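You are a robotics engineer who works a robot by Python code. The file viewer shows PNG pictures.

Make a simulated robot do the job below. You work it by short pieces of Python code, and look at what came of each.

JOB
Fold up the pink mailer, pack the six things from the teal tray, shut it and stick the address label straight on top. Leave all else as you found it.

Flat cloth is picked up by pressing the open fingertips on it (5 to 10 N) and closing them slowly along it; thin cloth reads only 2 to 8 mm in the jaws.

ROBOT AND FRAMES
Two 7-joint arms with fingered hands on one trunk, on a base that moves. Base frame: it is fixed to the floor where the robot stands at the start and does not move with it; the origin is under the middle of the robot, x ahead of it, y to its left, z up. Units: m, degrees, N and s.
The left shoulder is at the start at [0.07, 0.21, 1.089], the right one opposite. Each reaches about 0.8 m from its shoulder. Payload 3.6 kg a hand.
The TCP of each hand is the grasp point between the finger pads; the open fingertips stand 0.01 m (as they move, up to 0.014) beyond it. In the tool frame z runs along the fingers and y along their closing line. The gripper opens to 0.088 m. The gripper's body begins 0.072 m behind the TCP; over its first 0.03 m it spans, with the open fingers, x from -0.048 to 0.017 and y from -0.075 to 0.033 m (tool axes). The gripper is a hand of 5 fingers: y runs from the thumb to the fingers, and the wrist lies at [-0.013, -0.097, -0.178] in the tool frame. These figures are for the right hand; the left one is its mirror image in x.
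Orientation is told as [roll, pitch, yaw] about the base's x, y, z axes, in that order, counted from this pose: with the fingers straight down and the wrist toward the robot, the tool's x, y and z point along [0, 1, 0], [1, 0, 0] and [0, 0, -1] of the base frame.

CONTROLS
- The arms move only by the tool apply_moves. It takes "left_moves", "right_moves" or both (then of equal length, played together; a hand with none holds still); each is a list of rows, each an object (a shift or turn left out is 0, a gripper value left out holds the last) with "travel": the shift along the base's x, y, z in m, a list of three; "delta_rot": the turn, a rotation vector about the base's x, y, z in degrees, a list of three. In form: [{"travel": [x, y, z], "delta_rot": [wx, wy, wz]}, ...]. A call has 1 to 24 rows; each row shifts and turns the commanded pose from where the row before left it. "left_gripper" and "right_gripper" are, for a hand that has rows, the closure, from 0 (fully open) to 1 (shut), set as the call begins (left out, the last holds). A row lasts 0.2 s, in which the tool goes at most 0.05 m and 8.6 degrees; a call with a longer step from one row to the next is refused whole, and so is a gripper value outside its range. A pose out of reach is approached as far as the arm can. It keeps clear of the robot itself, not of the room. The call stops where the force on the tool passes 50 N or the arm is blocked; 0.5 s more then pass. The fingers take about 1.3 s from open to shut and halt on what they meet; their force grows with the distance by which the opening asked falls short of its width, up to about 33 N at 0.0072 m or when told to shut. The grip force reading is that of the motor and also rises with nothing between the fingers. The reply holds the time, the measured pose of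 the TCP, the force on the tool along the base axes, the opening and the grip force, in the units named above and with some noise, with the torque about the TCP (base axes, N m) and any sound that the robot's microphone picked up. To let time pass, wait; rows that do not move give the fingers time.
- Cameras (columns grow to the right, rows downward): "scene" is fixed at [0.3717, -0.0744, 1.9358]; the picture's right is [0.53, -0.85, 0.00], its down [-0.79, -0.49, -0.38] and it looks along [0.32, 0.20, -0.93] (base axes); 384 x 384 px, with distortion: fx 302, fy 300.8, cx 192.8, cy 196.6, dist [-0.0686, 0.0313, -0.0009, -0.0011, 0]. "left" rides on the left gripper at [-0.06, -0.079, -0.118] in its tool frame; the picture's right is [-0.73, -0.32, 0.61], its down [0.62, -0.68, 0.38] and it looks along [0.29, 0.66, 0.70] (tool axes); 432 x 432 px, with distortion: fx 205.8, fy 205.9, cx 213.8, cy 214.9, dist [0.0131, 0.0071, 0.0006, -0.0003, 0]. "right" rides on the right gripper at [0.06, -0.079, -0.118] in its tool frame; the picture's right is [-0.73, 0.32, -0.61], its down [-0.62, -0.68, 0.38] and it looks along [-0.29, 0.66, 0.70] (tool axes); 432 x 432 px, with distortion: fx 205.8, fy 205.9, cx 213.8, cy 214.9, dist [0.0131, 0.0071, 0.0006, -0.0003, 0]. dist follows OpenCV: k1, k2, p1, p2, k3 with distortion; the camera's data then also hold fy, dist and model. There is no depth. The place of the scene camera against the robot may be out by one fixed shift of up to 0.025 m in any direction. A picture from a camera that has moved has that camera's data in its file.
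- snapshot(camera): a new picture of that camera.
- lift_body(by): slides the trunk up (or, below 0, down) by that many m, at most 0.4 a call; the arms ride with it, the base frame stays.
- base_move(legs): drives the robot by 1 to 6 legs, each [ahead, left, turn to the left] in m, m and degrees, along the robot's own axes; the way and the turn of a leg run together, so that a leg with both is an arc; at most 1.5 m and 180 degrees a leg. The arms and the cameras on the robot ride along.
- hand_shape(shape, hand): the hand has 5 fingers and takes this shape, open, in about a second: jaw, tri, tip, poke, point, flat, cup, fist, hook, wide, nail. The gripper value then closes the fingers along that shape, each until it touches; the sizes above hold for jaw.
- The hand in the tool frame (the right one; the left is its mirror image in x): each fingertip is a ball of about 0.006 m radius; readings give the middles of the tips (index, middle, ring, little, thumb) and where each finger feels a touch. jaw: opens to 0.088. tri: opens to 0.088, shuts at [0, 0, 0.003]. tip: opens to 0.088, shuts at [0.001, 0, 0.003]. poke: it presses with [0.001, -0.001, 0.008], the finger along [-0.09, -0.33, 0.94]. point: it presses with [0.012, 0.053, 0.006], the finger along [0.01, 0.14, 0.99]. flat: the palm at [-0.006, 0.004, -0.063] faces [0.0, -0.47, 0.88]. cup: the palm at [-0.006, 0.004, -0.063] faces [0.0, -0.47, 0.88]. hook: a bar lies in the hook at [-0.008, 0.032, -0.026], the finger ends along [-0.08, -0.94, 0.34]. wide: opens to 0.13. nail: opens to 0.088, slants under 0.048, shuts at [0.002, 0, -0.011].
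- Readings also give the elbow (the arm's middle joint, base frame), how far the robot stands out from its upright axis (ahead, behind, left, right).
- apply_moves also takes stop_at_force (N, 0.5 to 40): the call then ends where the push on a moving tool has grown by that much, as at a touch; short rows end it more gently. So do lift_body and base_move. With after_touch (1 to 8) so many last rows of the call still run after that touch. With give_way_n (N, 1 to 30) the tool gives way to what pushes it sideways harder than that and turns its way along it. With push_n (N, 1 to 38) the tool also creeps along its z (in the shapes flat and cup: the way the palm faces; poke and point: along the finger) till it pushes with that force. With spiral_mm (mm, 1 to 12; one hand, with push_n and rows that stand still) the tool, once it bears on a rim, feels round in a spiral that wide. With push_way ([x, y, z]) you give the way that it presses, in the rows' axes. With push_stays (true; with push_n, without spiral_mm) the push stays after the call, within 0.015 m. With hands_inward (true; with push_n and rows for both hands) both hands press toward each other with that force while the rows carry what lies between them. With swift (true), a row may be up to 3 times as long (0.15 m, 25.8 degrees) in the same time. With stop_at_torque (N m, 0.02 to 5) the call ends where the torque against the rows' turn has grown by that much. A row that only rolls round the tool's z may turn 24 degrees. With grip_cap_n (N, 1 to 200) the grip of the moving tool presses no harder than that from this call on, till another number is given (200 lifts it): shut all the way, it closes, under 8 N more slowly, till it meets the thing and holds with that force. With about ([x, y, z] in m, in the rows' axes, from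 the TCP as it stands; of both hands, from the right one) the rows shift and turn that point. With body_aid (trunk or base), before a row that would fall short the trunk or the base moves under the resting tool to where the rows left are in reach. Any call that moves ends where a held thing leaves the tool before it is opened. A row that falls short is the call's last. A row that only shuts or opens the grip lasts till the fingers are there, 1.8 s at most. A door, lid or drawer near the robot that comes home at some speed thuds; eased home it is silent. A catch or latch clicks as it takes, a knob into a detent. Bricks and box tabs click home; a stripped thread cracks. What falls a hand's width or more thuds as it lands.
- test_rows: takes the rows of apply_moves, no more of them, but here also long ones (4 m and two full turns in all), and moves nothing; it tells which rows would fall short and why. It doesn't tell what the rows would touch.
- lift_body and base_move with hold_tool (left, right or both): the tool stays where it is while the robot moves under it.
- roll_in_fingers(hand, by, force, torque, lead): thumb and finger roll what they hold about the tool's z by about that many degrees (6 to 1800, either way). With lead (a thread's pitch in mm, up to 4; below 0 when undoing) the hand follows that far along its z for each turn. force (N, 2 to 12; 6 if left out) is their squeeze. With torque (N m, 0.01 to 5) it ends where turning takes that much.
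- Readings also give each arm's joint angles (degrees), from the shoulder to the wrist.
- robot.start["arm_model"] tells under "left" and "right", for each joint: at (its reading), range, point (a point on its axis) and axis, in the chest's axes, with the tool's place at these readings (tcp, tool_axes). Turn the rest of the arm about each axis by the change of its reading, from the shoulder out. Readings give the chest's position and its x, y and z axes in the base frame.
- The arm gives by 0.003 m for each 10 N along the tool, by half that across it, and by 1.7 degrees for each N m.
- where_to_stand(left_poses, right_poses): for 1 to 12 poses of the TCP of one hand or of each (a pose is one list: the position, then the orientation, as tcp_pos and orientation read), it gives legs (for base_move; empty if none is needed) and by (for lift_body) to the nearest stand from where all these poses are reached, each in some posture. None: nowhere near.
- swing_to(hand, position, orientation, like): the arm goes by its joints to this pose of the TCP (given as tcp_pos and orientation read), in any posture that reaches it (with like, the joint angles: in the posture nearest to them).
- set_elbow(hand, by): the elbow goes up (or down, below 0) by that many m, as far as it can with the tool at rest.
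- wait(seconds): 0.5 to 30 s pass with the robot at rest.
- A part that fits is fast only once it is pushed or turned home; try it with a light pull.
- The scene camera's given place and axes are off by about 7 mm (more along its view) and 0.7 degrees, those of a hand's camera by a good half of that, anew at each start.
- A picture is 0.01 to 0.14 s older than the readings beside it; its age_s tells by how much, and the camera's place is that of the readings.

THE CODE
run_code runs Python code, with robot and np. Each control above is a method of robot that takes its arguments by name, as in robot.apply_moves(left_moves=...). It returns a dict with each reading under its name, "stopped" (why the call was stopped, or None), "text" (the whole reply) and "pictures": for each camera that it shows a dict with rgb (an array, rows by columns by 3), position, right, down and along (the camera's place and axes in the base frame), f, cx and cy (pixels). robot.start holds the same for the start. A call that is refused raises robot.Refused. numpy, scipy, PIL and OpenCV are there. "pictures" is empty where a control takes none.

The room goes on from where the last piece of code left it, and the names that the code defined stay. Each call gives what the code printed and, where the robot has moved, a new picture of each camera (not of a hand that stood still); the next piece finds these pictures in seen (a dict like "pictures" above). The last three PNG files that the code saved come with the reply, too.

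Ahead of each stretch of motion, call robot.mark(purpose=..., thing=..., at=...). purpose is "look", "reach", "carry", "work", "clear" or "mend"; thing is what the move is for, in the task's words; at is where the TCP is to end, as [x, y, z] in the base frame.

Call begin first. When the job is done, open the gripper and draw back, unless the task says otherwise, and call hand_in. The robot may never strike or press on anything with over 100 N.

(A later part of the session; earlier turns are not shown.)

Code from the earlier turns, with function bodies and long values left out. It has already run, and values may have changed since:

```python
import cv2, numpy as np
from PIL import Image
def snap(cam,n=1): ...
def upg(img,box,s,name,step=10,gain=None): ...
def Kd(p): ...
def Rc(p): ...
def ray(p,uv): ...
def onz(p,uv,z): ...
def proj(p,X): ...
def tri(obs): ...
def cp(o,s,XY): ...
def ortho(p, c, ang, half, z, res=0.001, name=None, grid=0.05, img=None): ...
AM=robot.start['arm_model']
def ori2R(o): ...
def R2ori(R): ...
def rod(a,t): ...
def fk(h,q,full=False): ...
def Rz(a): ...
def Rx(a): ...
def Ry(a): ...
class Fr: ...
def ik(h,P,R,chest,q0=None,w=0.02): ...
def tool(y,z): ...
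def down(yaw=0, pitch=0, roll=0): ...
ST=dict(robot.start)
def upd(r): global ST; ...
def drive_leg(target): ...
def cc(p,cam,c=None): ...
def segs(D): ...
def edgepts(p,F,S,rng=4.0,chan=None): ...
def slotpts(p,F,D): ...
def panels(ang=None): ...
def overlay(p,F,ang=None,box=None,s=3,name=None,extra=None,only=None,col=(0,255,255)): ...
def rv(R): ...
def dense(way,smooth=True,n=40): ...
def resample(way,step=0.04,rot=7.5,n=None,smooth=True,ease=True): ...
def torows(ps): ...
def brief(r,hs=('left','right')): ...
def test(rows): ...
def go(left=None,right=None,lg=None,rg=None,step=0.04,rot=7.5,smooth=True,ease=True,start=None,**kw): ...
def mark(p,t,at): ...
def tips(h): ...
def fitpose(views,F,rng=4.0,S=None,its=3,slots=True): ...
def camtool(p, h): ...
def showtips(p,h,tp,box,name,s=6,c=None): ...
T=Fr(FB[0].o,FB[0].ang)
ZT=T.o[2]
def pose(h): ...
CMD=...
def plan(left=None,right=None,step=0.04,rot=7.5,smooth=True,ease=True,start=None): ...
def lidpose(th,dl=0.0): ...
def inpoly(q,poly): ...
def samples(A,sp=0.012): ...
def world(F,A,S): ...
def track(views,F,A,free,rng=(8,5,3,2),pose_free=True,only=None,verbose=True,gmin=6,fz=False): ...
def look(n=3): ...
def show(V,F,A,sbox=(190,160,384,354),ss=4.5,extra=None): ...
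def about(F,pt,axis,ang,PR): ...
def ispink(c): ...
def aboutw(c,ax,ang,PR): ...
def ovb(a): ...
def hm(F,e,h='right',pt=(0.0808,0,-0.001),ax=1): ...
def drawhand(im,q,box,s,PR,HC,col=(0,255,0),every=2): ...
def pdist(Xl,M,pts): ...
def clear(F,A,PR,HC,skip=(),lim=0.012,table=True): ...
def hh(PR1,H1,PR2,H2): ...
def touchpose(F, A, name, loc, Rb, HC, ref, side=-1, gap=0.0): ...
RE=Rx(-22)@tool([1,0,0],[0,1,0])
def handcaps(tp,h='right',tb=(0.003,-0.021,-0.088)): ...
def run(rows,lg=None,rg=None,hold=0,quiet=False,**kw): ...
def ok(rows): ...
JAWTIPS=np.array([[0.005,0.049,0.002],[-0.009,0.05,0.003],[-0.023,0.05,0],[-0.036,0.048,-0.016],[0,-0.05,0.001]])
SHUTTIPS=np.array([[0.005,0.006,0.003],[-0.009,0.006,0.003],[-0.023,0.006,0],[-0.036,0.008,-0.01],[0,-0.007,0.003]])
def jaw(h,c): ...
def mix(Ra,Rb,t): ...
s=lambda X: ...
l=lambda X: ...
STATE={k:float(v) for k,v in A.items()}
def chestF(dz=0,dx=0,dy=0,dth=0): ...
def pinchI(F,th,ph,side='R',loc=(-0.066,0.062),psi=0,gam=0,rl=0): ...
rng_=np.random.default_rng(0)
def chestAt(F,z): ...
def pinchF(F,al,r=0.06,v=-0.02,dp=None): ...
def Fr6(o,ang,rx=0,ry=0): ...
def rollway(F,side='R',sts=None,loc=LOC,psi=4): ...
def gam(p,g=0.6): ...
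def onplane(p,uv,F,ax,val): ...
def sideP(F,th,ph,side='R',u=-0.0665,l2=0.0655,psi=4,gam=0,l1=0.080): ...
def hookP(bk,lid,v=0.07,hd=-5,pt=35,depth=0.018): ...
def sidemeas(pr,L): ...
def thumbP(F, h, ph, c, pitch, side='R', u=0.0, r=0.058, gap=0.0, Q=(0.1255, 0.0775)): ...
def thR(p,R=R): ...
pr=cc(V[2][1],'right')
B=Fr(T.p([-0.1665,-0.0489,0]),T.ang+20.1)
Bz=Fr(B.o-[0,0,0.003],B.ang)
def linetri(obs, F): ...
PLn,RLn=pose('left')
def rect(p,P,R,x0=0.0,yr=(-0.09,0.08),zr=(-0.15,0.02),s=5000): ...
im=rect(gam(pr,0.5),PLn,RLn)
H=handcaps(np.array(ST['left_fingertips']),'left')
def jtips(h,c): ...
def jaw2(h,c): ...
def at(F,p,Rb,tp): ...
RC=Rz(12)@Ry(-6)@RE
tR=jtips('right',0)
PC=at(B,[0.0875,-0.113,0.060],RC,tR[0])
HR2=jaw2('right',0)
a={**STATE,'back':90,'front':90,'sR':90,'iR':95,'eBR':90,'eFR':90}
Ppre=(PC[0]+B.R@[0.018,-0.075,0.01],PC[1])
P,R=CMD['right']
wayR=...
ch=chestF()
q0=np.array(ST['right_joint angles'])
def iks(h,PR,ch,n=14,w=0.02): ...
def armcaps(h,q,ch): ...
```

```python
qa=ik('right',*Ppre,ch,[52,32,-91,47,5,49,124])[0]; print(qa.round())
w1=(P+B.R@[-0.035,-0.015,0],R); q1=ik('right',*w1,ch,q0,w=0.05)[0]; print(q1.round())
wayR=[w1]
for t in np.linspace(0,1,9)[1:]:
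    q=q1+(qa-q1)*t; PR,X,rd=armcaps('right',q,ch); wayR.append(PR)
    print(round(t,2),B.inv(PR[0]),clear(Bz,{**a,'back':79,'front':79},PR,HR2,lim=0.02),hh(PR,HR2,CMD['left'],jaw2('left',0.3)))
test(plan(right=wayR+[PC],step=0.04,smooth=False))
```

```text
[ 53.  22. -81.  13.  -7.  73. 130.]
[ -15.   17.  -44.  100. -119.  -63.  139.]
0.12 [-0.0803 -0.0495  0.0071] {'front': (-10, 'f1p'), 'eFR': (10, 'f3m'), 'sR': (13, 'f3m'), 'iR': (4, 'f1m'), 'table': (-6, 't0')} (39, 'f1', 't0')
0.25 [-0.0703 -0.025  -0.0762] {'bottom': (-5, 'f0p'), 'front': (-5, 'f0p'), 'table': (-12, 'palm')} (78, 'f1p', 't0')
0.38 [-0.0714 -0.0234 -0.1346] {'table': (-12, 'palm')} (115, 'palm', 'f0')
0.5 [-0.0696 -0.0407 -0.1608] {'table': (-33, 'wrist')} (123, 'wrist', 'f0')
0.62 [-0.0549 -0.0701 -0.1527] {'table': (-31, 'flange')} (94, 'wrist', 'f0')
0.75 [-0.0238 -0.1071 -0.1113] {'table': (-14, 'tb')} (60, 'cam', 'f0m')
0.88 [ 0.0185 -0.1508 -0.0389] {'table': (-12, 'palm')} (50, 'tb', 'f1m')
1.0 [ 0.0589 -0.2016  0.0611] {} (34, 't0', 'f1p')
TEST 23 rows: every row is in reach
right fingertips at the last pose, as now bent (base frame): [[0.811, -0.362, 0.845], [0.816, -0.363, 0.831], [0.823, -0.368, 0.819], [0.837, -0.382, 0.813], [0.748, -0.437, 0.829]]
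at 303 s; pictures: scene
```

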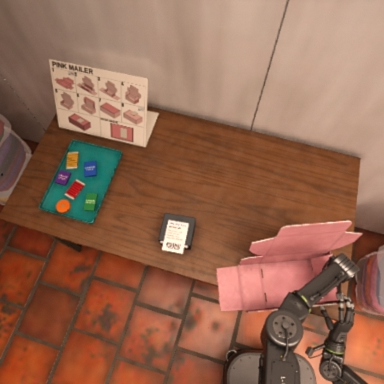

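```python
RC=Rz(11)@Ry(-6)@Rx(-6)@RE; PC=at(B,[0.0875,-0.114,0.060],RC,tR[0]); print(B.inv(PC[0]+tR@PC[1].T)[[0,1,4]],clear(Bz,a,PC,HR2,lim=0.008))
Ppre=(PC[0]+B.R@[0.02,-0.045,0.008],PC[1])
print(ik('right',*Ppre,ch,[52,32,-91,47,5,49,124])[0].round())
cands={}
for nm,m1,m2 in [('A',down(10,40,0),down(15,10,25)),('B',down(15,45,10),down(18,18,40)),('C',down(10,35,5),down(12,5,35))]:
    way=[w1,(B.p([-0.125,-0.17,0.10]),B.r(m1)),(B.p([-0.05,-0.215,0.085]),B.r(m2)),(Ppre[0]+B.R@[-0.02,-0.025,0.005],mix(B.r(m2),Ppre[1],0.75)),Ppre]
    cands[nm]=way; print(nm,end=' '); test(plan(right=way+[PC],step=0.04))
    for PR in resample([CMD['right']]+way,0.015)[2:]:
        c=clear(Bz,{**a,'back':79,'front':79},PR,HR2,lim=0.012); d=hh(PR,HR2,CMD['left'],jaw2('left',0.3))
        if c or d[0]<25: print('   ',B.inv(PR[0]),c,d)
```

```text
[[ 0.0875 -0.114   0.06  ]
 [ 0.0909 -0.1191  0.0473]
 [-0.0081 -0.1359  0.0457]] {'back': (-1, 'f0'), 'lid': (7, 'f0'), 'dR': (4, 'f0p'), 'eBR': (0, 'f0'), 'eFR': (4, 't0'), 'sR': (-1, 'f0')}
[ 55.  34. -90.  43.  -1.  49. 127.]
A TEST 20 rows: every row is in reach
right fingertips at the last pose, as now bent (base frame): [[0.811, -0.362, 0.845], [0.818, -0.365, 0.831], [0.825, -0.37, 0.82], [0.839, -0.385, 0.816], [0.747, -0.437, 0.829]]
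    [-0.1008 -0.0863  0.1033] {'front': (8, 't0')} (41, 'f0', 'cam')
    [-0.0725 -0.203   0.0902] {} (23, 'f0', 'f0p')
    [-0.0596 -0.2101  0.0873] {} (23, 'f0', 'f0p')
    [-0.0464 -0.2164  0.0841] {} (23, 'f0', 'f1p')
    [-0.0321 -0.2189  0.081 ] {} (24, 'f0', 'f1p')
    [ 0.0563 -0.1782  0.0604] {} (13, 't0', 'f1m')
    [ 0.0608 -0.1723  0.0594] {} (7, 't0', 'f1m')
B TEST 19 rows: every row is in reach
right fingertips at the last pose, as now bent (base frame): [[0.812, -0.362, 0.845], [0.818, -0.365, 0.831], [0.825, -0.37, 0.82], [0.839, -0.385, 0.816], [0.748, -0.437, 0.83]]
    [-0.1001 -0.0861  0.1033] {'front': (8, 't0')} (41, 'f0', 'cam')
    [-0.0811 -0.1979  0.0921] {} (24, 'f0', 'palm')
    [-0.0687 -0.205   0.0894] {} (23, 'f0', 'palm')
    [-0.0562 -0.2117  0.0865] {} (24, 'f0', 'f0p')
    [ 0.0565 -0.178   0.0604] {} (13, 't0', 'f1m')
    [ 0.0608 -0.1723  0.0594] {} (7, 't0', 'f1m')
C TEST 20 rows: every row is in reach
right fingertips at the last pose, as now bent (base frame): [[0.811, -0.363, 0.845], [0.818, -0.365, 0.831], [0.825, -0.37, 0.82], [0.839, -0.385, 0.816], [0.748, -0.437, 0.829]]
    [-0.1004 -0.0863  0.1033] {'front': (8, 't0')} (41, 'f0', 'cam')
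    [-0.0706 -0.2039  0.0898] {} (23, 'f0', 'f0p')
    [-0.0449 -0.2168  0.0838] {} (24, 'f0', 'f1p')
    [ 0.0473 -0.1895  0.0626] {} (24, 't0', 'f1p')
    [ 0.0564 -0.1781  0.0604] {} (13, 't0', 'f1m')
    [ 0.0608 -0.1723  0.0594] {} (7, 't0', 'f1m')
at 303 s; pictures: scene
```

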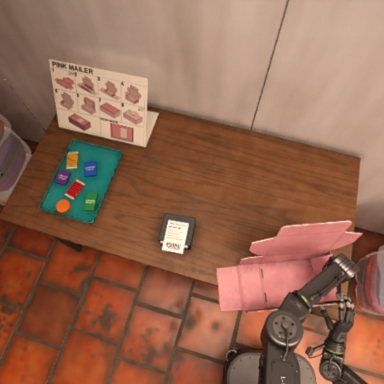

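```python
CMD['left']=pose('left'); tL=jtips('left',0.22); HL2=jaw2('left',0.22)
wl=[at(B,[0,-0.070,0.066],down(-90,-10),tL[4]),at(B,[-0.004,-0.071,0.078],down(-88,4),tL[4]),at(B,[-0.01,-0.072,0.0835],down(-80,15),tL[4])]
for PR in resample([CMD['left']]+wl,0.008,4): print(B.inv(PR[0]+PR[1]@tL[4]),B.inv(PR[0]+PR[1]@tL[0]))
wayR=cands['B']
rows=ok(plan(left=wl,right=wayR[:2],step=0.03,rot=7))
mark('mend','pink mailer (regrip to hold both walls upright)',wl[-1][0])
r=run(rows,lg=0.22)
print('F in box axes',B.R.T@r['left_wrist_force'],B.inv(tips('left')))
V=look(3)
Bn,A=track(V,Bz,{**STATE,'iR':95,'back':79,'front':82},['back','lid','front'],only=['lid','tuck','dL','dR','back','eBL','sL','iL','front','eFL'],rng=(10,7,4,2)); show(V,Bn,A,sbox=(170,150,384,364),ss=4)
```

```text
[ 0.0008 -0.0683  0.058 ] [-0.0044 -0.1445  0.0332]
[ 0.0006 -0.0689  0.0602] [-0.0045 -0.1458  0.0381]
[ 0.0002 -0.0698  0.0644] [-0.0048 -0.1481  0.0475]
[-0.0006 -0.0702  0.0682] [-0.0052 -0.1495  0.0567]
[-0.0018 -0.0706  0.072 ] [-0.0056 -0.1505  0.0659]
[-0.0031 -0.0708  0.0754] [-0.0061 -0.151   0.0747]
[-0.004  -0.071   0.0779] [-0.0062 -0.1511  0.0826]
[-0.0058 -0.0712  0.0802] [-0.0049 -0.1509  0.0893]
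[-0.0076 -0.0714  0.0819] [-0.0036 -0.1504  0.0954]
[-0.0092 -0.0718  0.0831] [-0.0022 -0.1497  0.101 ]
[-0.01   -0.072   0.0835] [-0.0015 -0.1492  0.1035]
TEST 10 rows: every row is in reach
left fingertips at the last pose, as now bent (base frame): [[0.758, -0.439, 0.883], [0.773, -0.433, 0.885], [0.778, -0.42, 0.886], [0.785, -0.41, 0.896], [0.713, -0.39, 0.864]]
right fingertips at the last pose, as now bent (base frame): [[0.691, -0.502, 0.918], [0.704, -0.509, 0.916], [0.715, -0.518, 0.916], [0.721, -0.537, 0.924], [0.652, -0.561, 0.848]]
t 305.2 stopped: None
  left [0.7424, -0.4161, 0.8786] [0.0, -15.3, -43.8] F [0.5, -0.2, 1.6] M [0.05, 0.05, -0.05] open 0.071 grip 0.0 q [56.6, 17.7, -78.2, 79.2, 80.1, -35.2, -27.4]
  right [0.6741, -0.5347, 0.886] [10.2, -45.0, 51.1] F [0.6, -0.2, -0.1] M [-0.02, -0.01, 0.0] open 0.0857 grip 0.1 q [-14.6, 59.8, -37.3, 123.0, -82.8, -24.5, 128.0]
  | left_touch: [-, -, -, -, [-0.0028, -0.0467, 0.0085]]
  | left joints allow a turn about the tool's z of: [70.0, -80.0]
  | right joints allow a turn about the tool's z of: [110.0, -50.0]
  err left [ 1.7 -3.  -2.3] [-0.2 -0.1 -0.1]
  err right [-2.1  0.9 -0.7] [-0.   0.1  0.2]
F in box axes [ 0.2845 -0.4572  1.6   ] [[-0.001  -0.1534  0.0999]
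 [ 0.0129 -0.1503  0.1014]
 [ 0.0256 -0.1477  0.1039]
 [ 0.0381 -0.1428  0.1161]
 [-0.0101 -0.0757  0.0793]]
track [-0.1639 -0.054 ] 20.9 {'back': 76.6, 'lid': 3.2, 'front': 79.7} med 0.32 [159, 15, 68]
at 305 s; pictures: scene, right, left, a.png, b.png, c.png
```

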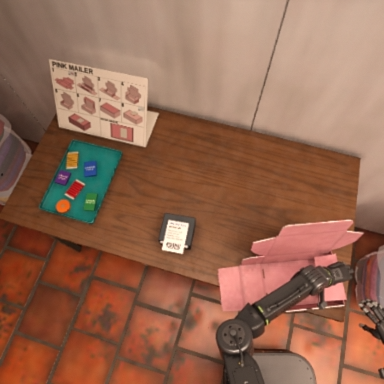

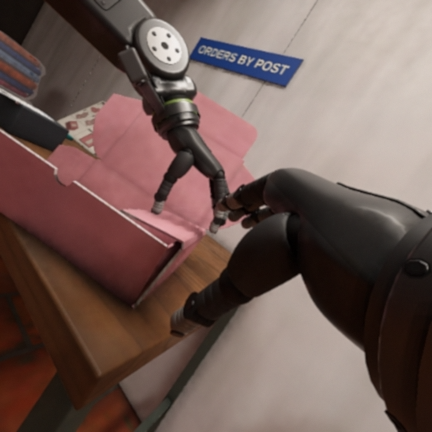

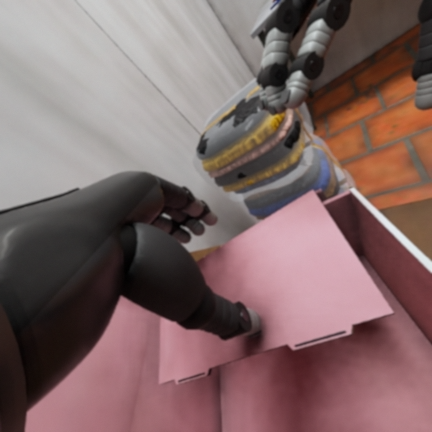

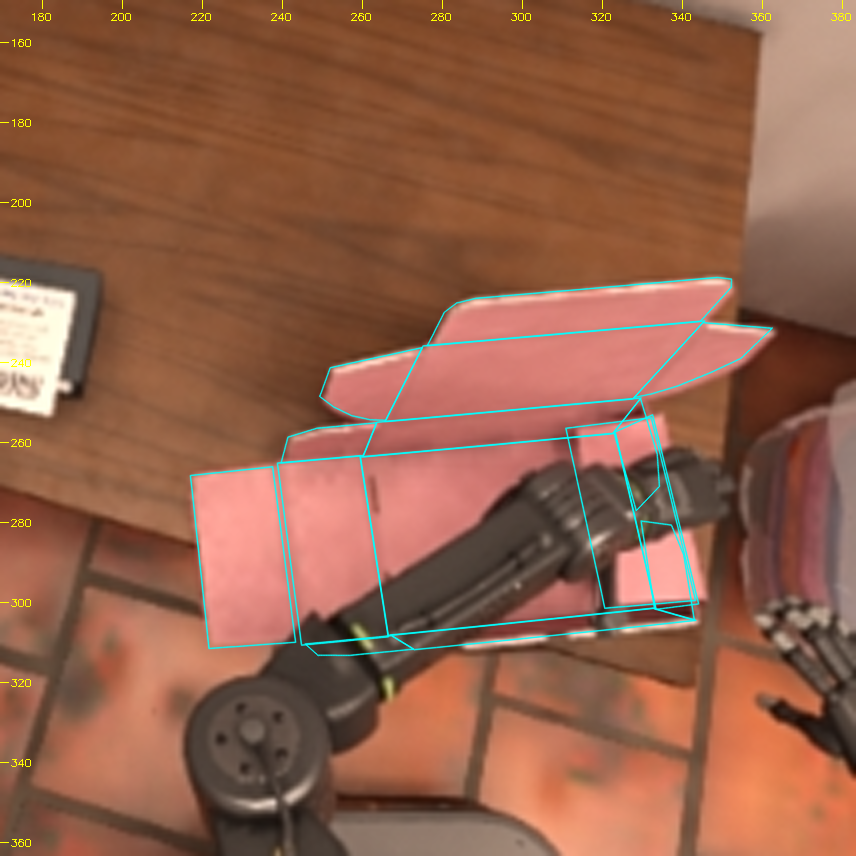

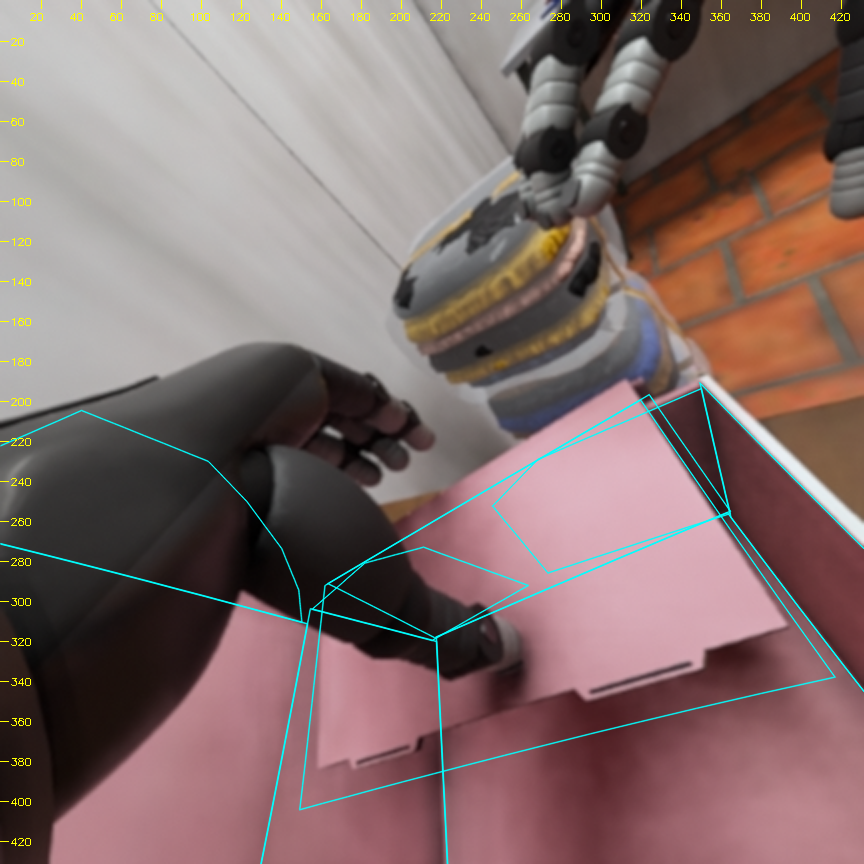

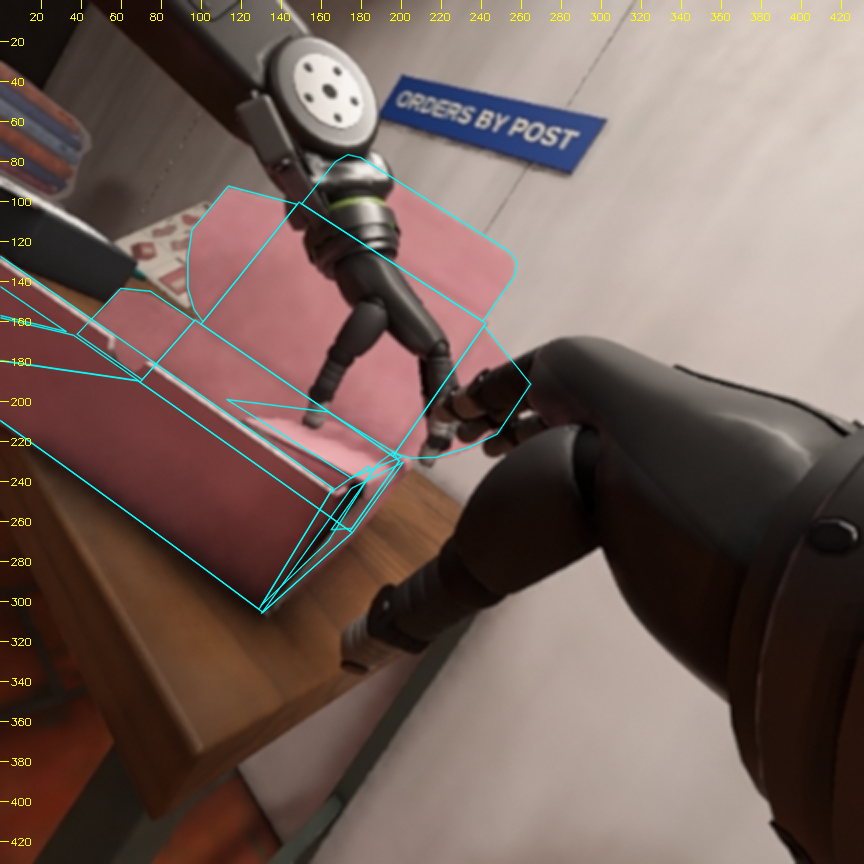

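```python
V=look(5); pl_=cc(V[1][1],'left'); pr=cc(V[2][1],'right')
B=Fr([Bn.o[0],Bn.o[1],ZT],Bn.ang); Bz=Bn
overlay(gam(pr,0.6),None,box=(100,180,240,320),s=7,name='b.png')
overlay(gam(pl_,0.7),None,box=(140,170,420,400),s=3.5,name='a.png')
print('free edge',linetri([(pr,(124,209.5)),(pl_,(394,313)),(pl_,(159,383))],B))
print('ridge',linetri([(pr,(186,240)),(pr,(203,229.5)),(pl_,(313,190)),(pl_,(200,259))],B))
print(B.inv(tips('left')))
```

```text
free edge (array([-0.0568,  0.0702]), array([ 0.    , -0.0004,  0.0004]))
ridge (array([-0.1317,  0.0824]), array([ 0.001 , -0.001 , -0.0002,  0.0002]))
[[-0.0038 -0.1476  0.0999]
 [ 0.0103 -0.1447  0.1014]
 [ 0.023  -0.1423  0.1039]
 [ 0.0355 -0.1376  0.1161]
 [-0.0117 -0.0699  0.0793]]
at 305 s; pictures: b.png, a.png
```

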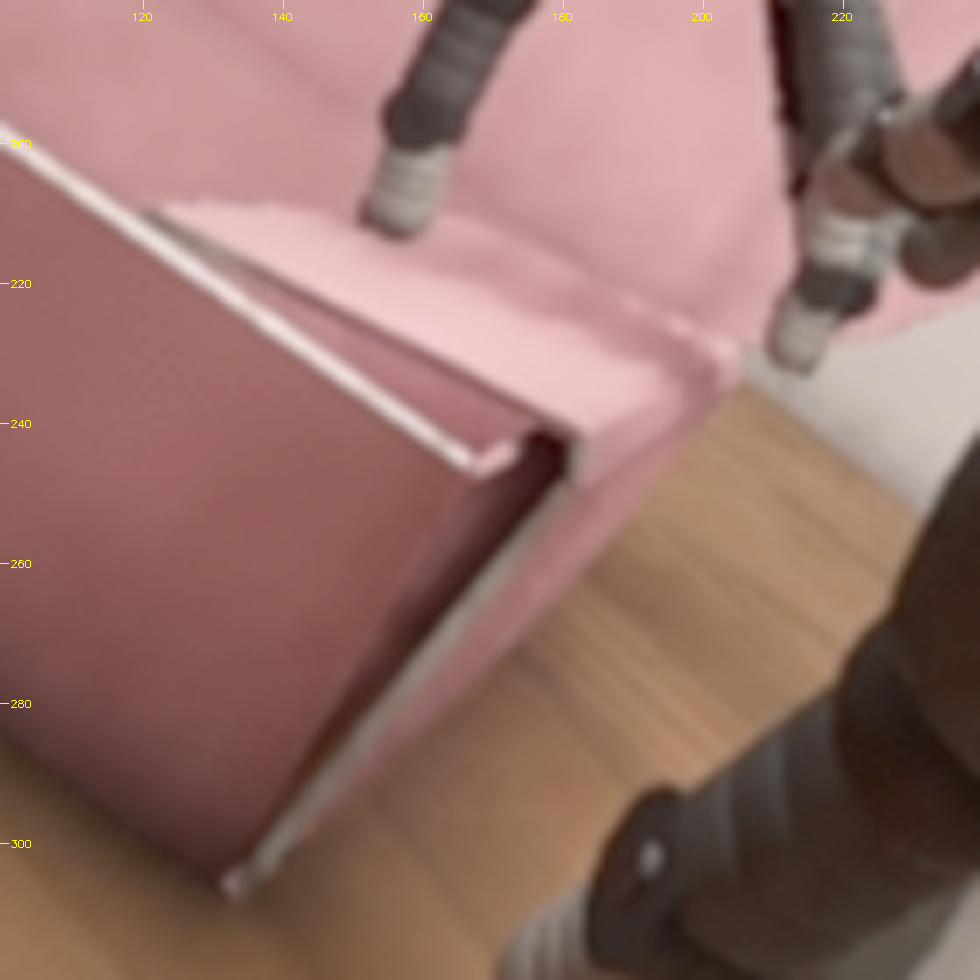

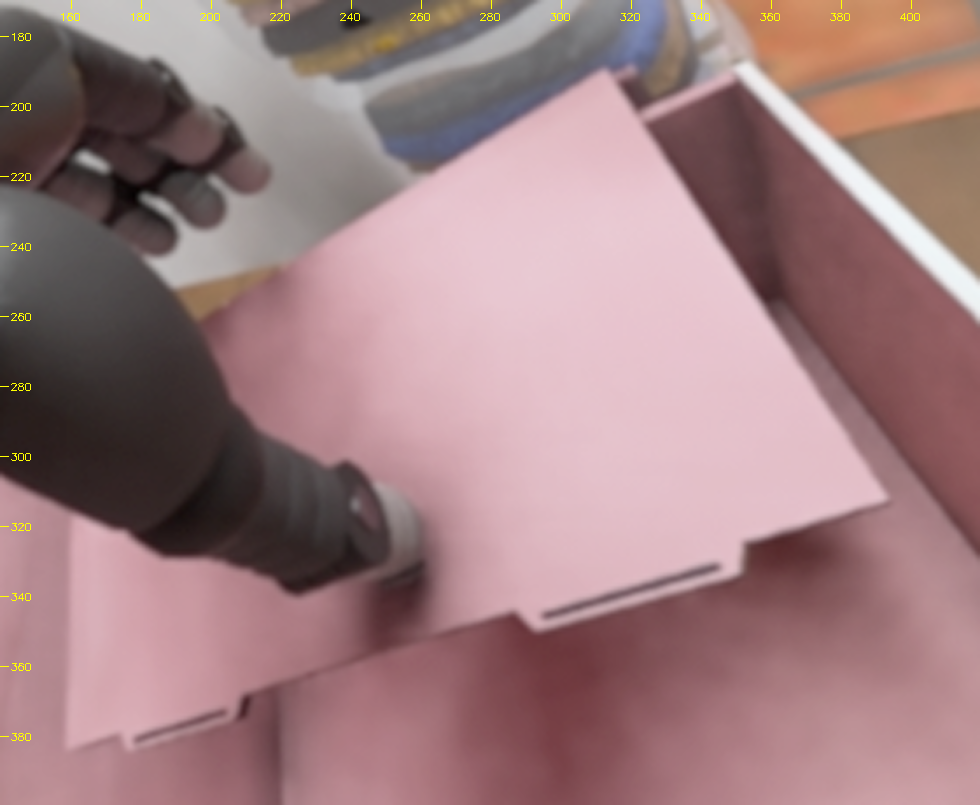

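```python
CMD['left']=pose('left'); tL=np.array(ST['left_fingertips']); print(tL)
HL2=jaw2('left',0.2)
STATE.update(back=79,lid=0,front=79.5,sR=84,iR=105,eFR=88,eBR=88)
wl=[at(B,[-0.018,-0.072,0.0795],down(-55,15),tL[4]),at(B,[-0.027,-0.074,0.0795],down(-33,12),tL[4]),at(B,[-0.035,-0.074,0.0795],down(-16,6),tL[4]),
    at(B,[0.036,-0.096,0.0815],down(-15,0),tL[0]),at(B,[0.02,-0.092,0.0805],down(-15,-7),tL[0])]
RC=Rz(11)@Ry(3)@Rx(-3)@RE; PC=at(B,[0.0875,-0.113,0.061],RC,tR[0]); print(B.inv(PC[0]+tR@PC[1].T))
a={**STATE,'back':90,'front':90,'sR':90,'iR':95,'eBR':90,'eFR':90}
print(clear(Bz,a,PC,HR2,lim=0.008))
Ppre=(PC[0]+B.R@[0.02,-0.045,0.004],PC[1])
wayR=[(B.p([-0.05,-0.215,0.085]),B.r(down(18,18,40))),(Ppre[0]+B.R@[-0.02,-0.025,0.005],mix(B.r(down(18,18,40)),Ppre[1],0.75)),Ppre]
n=14
SL=resample([CMD['left']]+wl,n=n); SR=resample([CMD['right']]+wayR,n=n)
for x,y in zip(SL,SR): print(B.inv(x[0]+x[1]@tL[4]),B.inv(x[0]+x[1]@tL[0]),hh(x,HL2,y,HR2),clear(Bz,STATE,x,HL2,skip=('iR',),lim=0.008),clear(Bz,STATE,y,HR2,lim=0.008))
rows=ok({'left':torows(SL),'right':torows(SR)})
print([round(np.linalg.norm(x['delta_rot']),1) for x in rows['left']],[round(np.linalg.norm(x['delta_rot']),1) for x in rows['right']])
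```

```text
[[-0.0043  0.04    0.0039]
 [ 0.01    0.0398  0.0022]
 [ 0.0229  0.0401 -0.0003]
 [ 0.036   0.0407 -0.0128]
 [ 0.0002 -0.0407  0.0032]]
[[ 0.0875 -0.113   0.061 ]
 [ 0.0888 -0.1179  0.0479]
 [ 0.0898 -0.1264  0.0364]
 [ 0.0914 -0.1465  0.0315]
 [-0.0092 -0.1349  0.0621]]
{'back': (-1, 'f0'), 'lid': (6, 'f0'), 'dR': (5, 'f0m'), 'eBR': (1, 'f0'), 'eFR': (3, 't0'), 'sR': (0, 'f0')}
[-0.0117 -0.0699  0.0793] [-0.0038 -0.1476  0.0999] (69, 'f0p', 'f1') {} {}
[-0.0121 -0.07    0.0793] [-0.0001 -0.1473  0.0998] (67, 'f0p', 'f1') {} {}
[-0.0133 -0.0704  0.0794] [ 0.0069 -0.146   0.0998] (65, 'f0m', 'f1') {} {}
[-0.0147 -0.071   0.0794] [ 0.0133 -0.144   0.0998] (63, 'f0m', 'f1') {} {}
[-0.0165 -0.0715  0.0795] [ 0.0192 -0.1412  0.0997] (62, 'f0m', 'f1') {} {}
[-0.0186 -0.0721  0.0796] [ 0.0244 -0.1376  0.0996] (62, 'f0m', 'f0') {} {}
[-0.021  -0.0726  0.0799] [ 0.0288 -0.1334  0.0987] (63, 'f0m', 'f0') {} {}
[-0.0236 -0.0731  0.0798] [ 0.0325 -0.1286  0.0975] (65, 'f0m', 'f0') {} {}
[-0.0261 -0.0737  0.0796] [ 0.0357 -0.1231  0.0961] (71, 'f0m', 'f0') {} {}
[-0.0283 -0.0741  0.0797] [ 0.0386 -0.1171  0.0941] (75, 'f0m', 'f0') {} {}
[-0.0305 -0.0736  0.0797] [ 0.0408 -0.1099  0.0913] (78, 'f0', 'f0') {} {}
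[-0.0335 -0.0737  0.0795] [ 0.0414 -0.1027  0.0883] (83, 'f0', 'f0') {} {}
[-0.0384 -0.0722  0.081 ] [ 0.0382 -0.0979  0.0833] (85, 'f0m', 'f0') {} {}
[-0.048  -0.0683  0.0864] [ 0.0285 -0.0935  0.0801] (86, 'f0', 't0') {} {}
[-0.0561 -0.0669  0.091 ] [ 0.02   -0.092   0.0805] (75, 'f0', 't0') {} {}
TEST 14 rows: every row is in reach
left fingertips at the last pose, as now bent (base frame): [[0.752, -0.388, 0.865], [0.746, -0.374, 0.866], [0.742, -0.362, 0.869], [0.739, -0.349, 0.882], [0.676, -0.414, 0.876]]
right fingertips at the last pose, as now bent (base frame): [[0.858, -0.388, 0.85], [0.863, -0.391, 0.836], [0.869, -0.397, 0.824], [0.882, -0.412, 0.82], [0.795, -0.464, 0.85]]
[np.float64(3.0), np.float64(6.1), np.float64(6.1), np.float64(6.1), np.float64(6.1), np.float64(6.1), np.float64(6.1), np.float64(6.1), np.float64(6.1), np.float64(6.1), np.float64(6.1), np.float64(5.3), np.float64(6.1), np.float64(3.0)] [np.float64(2.9), np.float64(5.7), np.float64(5.7), np.float64(5.7), np.float64(5.7), np.float64(5.7), np.float64(5.7), np.float64(5.6), np.float64(5.7), np.float64(5.7), np.float64(5.7), np.float64(5.7), np.float64(5.7), np.float64(2.9)]
at 305 s; pictures: scene
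```

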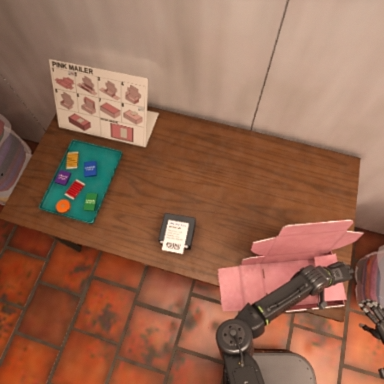

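```python
wl[-1]=at(B,[0.02,-0.090,0.0808],down(-15,-7),tL[0])
SL=resample([CMD['left']]+wl,n=n)
rows={'left':torows(SL),'right':torows(SR)}
r=run(rows)
print('F in box axes',B.R.T@r['left_wrist_force'],B.inv(tips('left')))
V=look(3)
Bn,A=track(V,Bz,STATE,['back','lid','front'],only=['lid','tuck','dL','dR','back','eBL','sL','iL','front','eFL'],rng=(10,7,4,2)); show(V,Bn,A,sbox=(170,150,384,364),ss=4)
```

```text
t 308.6 stopped: None
  left [0.714, -0.3984, 0.876] [0.4, 6.4, 22.1] F [1.2, 1.4, 4.1] M [0.04, -0.2, 0.03] open 0.0688 grip 0.0 q [58.1, 9.5, -80.8, 89.2, 29.9, -81.0, 68.7]
  right [0.8301, -0.427, 0.8479] [64.9, 3.2, 48.2] F [0.3, 0.1, -0.1] M [0.01, 0.0, 0.0] open 0.0857 grip 0.1 q [40.7, 26.2, -37.6, 41.6, -61.8, 61.8, 157.8]
  | left_touch: [[-0.009, 0.047, 0.0079], -, -, -, -]
  | left joints allow a turn about the tool's z of: [110.0, -60.0]
  | right joints allow a turn about the tool's z of: [10.0, -10.0]
  err left [-1.2 -0.3  3. ] [ 0.4 -0.4  0. ]
  err right [-1.9  0.8 -1.4] [-0.1 -0.1  0.2]
F in box axes [1.8017 0.3922 4.1   ] [[ 0.0203 -0.0908  0.0843]
 [ 0.0226 -0.0757  0.0859]
 [ 0.0265 -0.0634  0.0884]
 [ 0.0318 -0.0513  0.1008]
 [-0.0573 -0.0641  0.0953]]
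track [-0.1638 -0.0545] 20.6 {'back': 79.6, 'lid': -0.6, 'front': 79.5} med 0.42 [129, 48, 62]
at 309 s; pictures: scene, right, left, a.png, b.png, c.png
```

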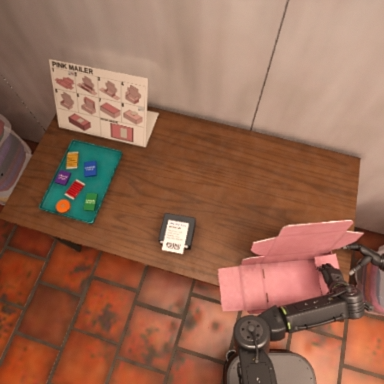

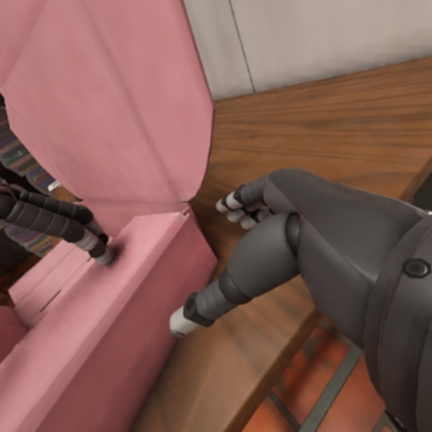

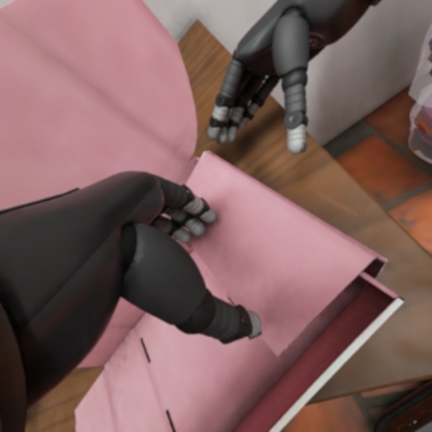

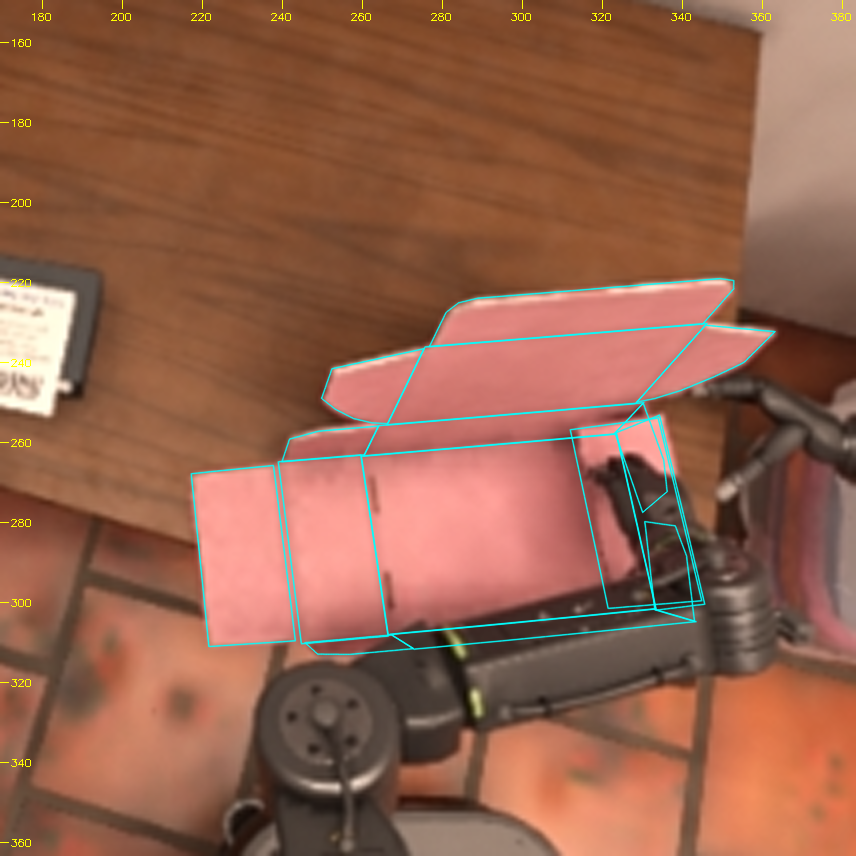

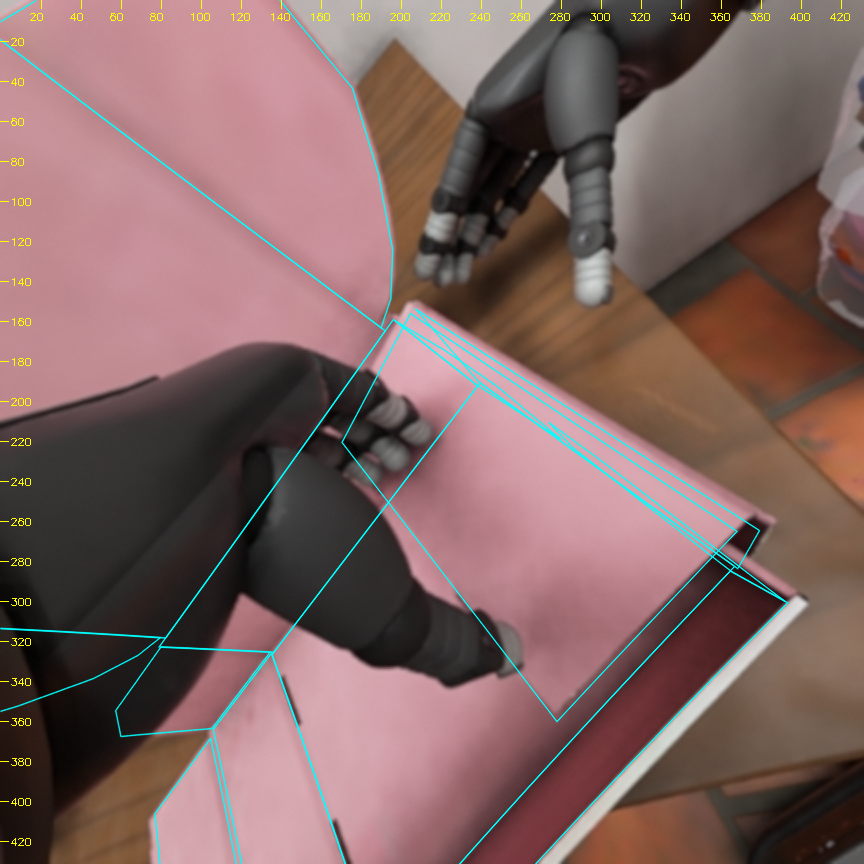

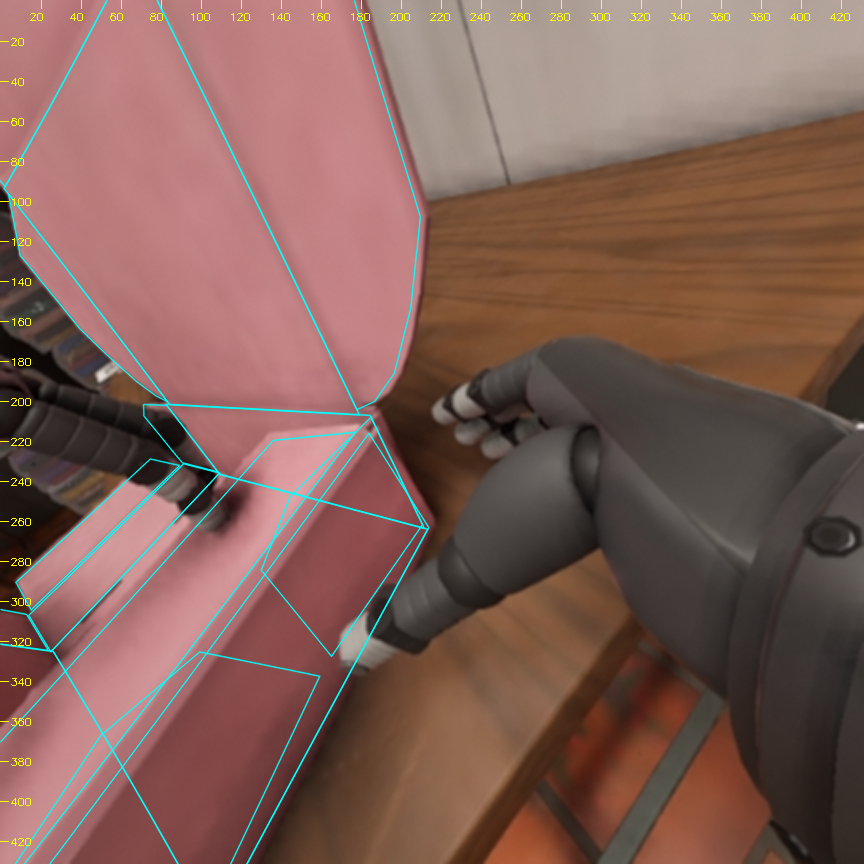

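```python
B=Fr(T.p([-0.1638,-0.0543,0]),T.ang+20.7); Bz=Fr(B.o-[0,0,0.003],B.ang)
tL=np.array(ST['left_fingertips']); print(tL)
wl=[at(B,[-0.01,-0.088,0.0808],down(-17,-5),tL[0]),at(B,[-0.036,-0.087,0.0808],down(-18,-2),tL[0]),at(B,[-0.038,-0.087,0.0808],down(-18,16,-3),tL[0])]
Rq=down(-18,16,-3); tt=B.inv(wl[-1][0]+wl[-1][1]@tL[4]); print(tt)
wl2=at(B,[-0.0885,tt[1],tt[2]],Rq,tL[4]); print(B.inv(wl2[0]+wl2[1]@tL[0]))
PC=at(B,[0.0875,-0.113,0.061],RC,tR[0]); PCm=(PC[0]+B.R@[0.019,-0.004,0],PC[1])
r1=plan(left=wl,right=[PCm],step=0.012,rot=5); r2=plan(left=[wl2],right=[PC],step=0.006,start={'left':wl[-1],'right':PCm})
for x in resample([CMD['left']]+wl,0.01,4): print(B.inv(x[0]+x[1]@tL[4]),B.inv(x[0]+x[1]@tL[0]),clear(Bz,STATE,x,HL2,skip=('iR',),lim=0.008))
rows=ok({h:r1[h]+r2[h] for h in r1})
mark('work','pink mailer (front and back walls upright)',wl2[0])
r=run(r1,quiet=True); print(B.inv(tips('left'))[[0,4]],B.R.T@r['left_wrist_force'],B.R.T@r['right_wrist_force'])
if not r['bad']:
    r=run(r2,hold=2)
print(B.inv(tips('left'))[[0,4]],B.inv(tips('right'))[[0,4]])
V=look(3)
Bn,A=track(V,Bz,{**STATE,'back':89,'front':89,'sR':89,'iR':101},['back','lid','front'],only=['lid','tuck','dL','dR','back','eBL','sL','iL','front','eFL'],rng=(10,7,4,2)); show(V,Bn,A,sbox=(170,150,384,364),ss=4)
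```

```text
[[-0.0052  0.0417  0.0036]
 [ 0.01    0.0398  0.0022]
 [ 0.0229  0.0401 -0.0003]
 [ 0.036   0.0407 -0.0128]
 [ 0.0006 -0.0409  0.0019]]
[-0.1121 -0.0568  0.0594]
[-0.0144 -0.087   0.0808]
[-0.0559 -0.0645  0.0926] [ 0.0217 -0.0909  0.0809] {}
[-0.0605 -0.0634  0.0923] [ 0.017  -0.0903  0.0809] {}
[-0.0696 -0.0615  0.0915] [ 0.0076 -0.0893  0.081 ] {}
[-0.0789 -0.0598  0.0905] [-0.0018 -0.0885  0.0809] {}
[-0.0881 -0.0583  0.0895] [-0.0112 -0.0879  0.0808] {'front': (8, 't0')}
[-0.0974 -0.0573  0.0883] [-0.0206 -0.0874  0.0809] {'front': (5, 't0')}
[-0.1067 -0.0566  0.0871] [-0.03   -0.087   0.0809] {}
[-0.1129 -0.056   0.0837] [-0.0361 -0.0871  0.081 ] {}
[-0.1132 -0.056   0.0788] [-0.0366 -0.0872  0.0815] {}
[-0.1133 -0.0561  0.0736] [-0.0369 -0.0872  0.0817] {}
[-0.113  -0.0563  0.0681] [-0.0373 -0.0872  0.0816] {}
[-0.1124 -0.0566  0.0624] [-0.0378 -0.0871  0.0811] {}
[-0.1121 -0.0568  0.0594] [-0.038  -0.087   0.0808] {}
TEST 15 rows: every row is in reach
left fingertips at the last pose, as now bent (base frame): [[0.722, -0.406, 0.866], [0.715, -0.391, 0.865], [0.71, -0.379, 0.867], [0.703, -0.367, 0.88], [0.644, -0.426, 0.844]]
right fingertips at the last pose, as now bent (base frame): [[0.816, -0.365, 0.845], [0.82, -0.368, 0.832], [0.826, -0.374, 0.821], [0.839, -0.389, 0.816], [0.752, -0.44, 0.847]]
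[[-0.0396 -0.0828  0.0831]
 [-0.1115 -0.0538  0.0612]] [-0.2396  0.6802  1.9   ] [ 0.9784 -2.3606  0.8   ]
t 313.3 stopped: None
  left [0.6791, -0.4143, 0.8574] [-2.5, -16.0, 18.6] F [-3.7, -1.1, 1.9] M [0.0, 0.04, -0.02] open 0.0699 grip 4.6 q [59.0, 16.8, -100.8, 105.1, 1.3, -75.4, 94.4]
  right [0.7872, -0.4039, 0.844] [64.8, 3.0, 47.6] F [3.5, 1.4, 1.8] M [0.02, 0.03, -0.02] open 0.0829 grip 0.2 q [33.8, 28.4, -39.5, 57.2, -63.8, 52.4, 165.0]
  | left_mean force: [-2.95, -0.3, 1.75]
  | left_touch: [[-0.0078, 0.0397, 0.0105], -, -, -, [0.0022, -0.0376, 0.0036]]
  | right_mean force: [3.44, 1.17, 0.9]
  | right_touch: [[0.0068, 0.0372, -0.0149], -, -, -, [0.0029, -0.0488, 0.0073]]
  | left joints allow a turn about the tool's z of: [200.0, 0.0]
  | right joints allow a turn about the tool's z of: [0.0, -30.0]
  err left [-2.2 -0.2  0.7] [ 0.3  0.1 -0.2]
  err right [-1.7 -0.   1.3] [-0.1 -0.1 -0.1]
[[-0.0196 -0.0845  0.0794]
 [-0.0898 -0.0557  0.0589]] [[ 0.0864 -0.112   0.0627]
 [-0.011  -0.1343  0.0637]]
track [-0.1711 -0.0493] 19.3 {'back': 88.9, 'lid': -2.1, 'front': 91.0} med 0.42 [123, 37, 57]
at 313 s; pictures: scene, right, left, a.png, b.png, c.png
```

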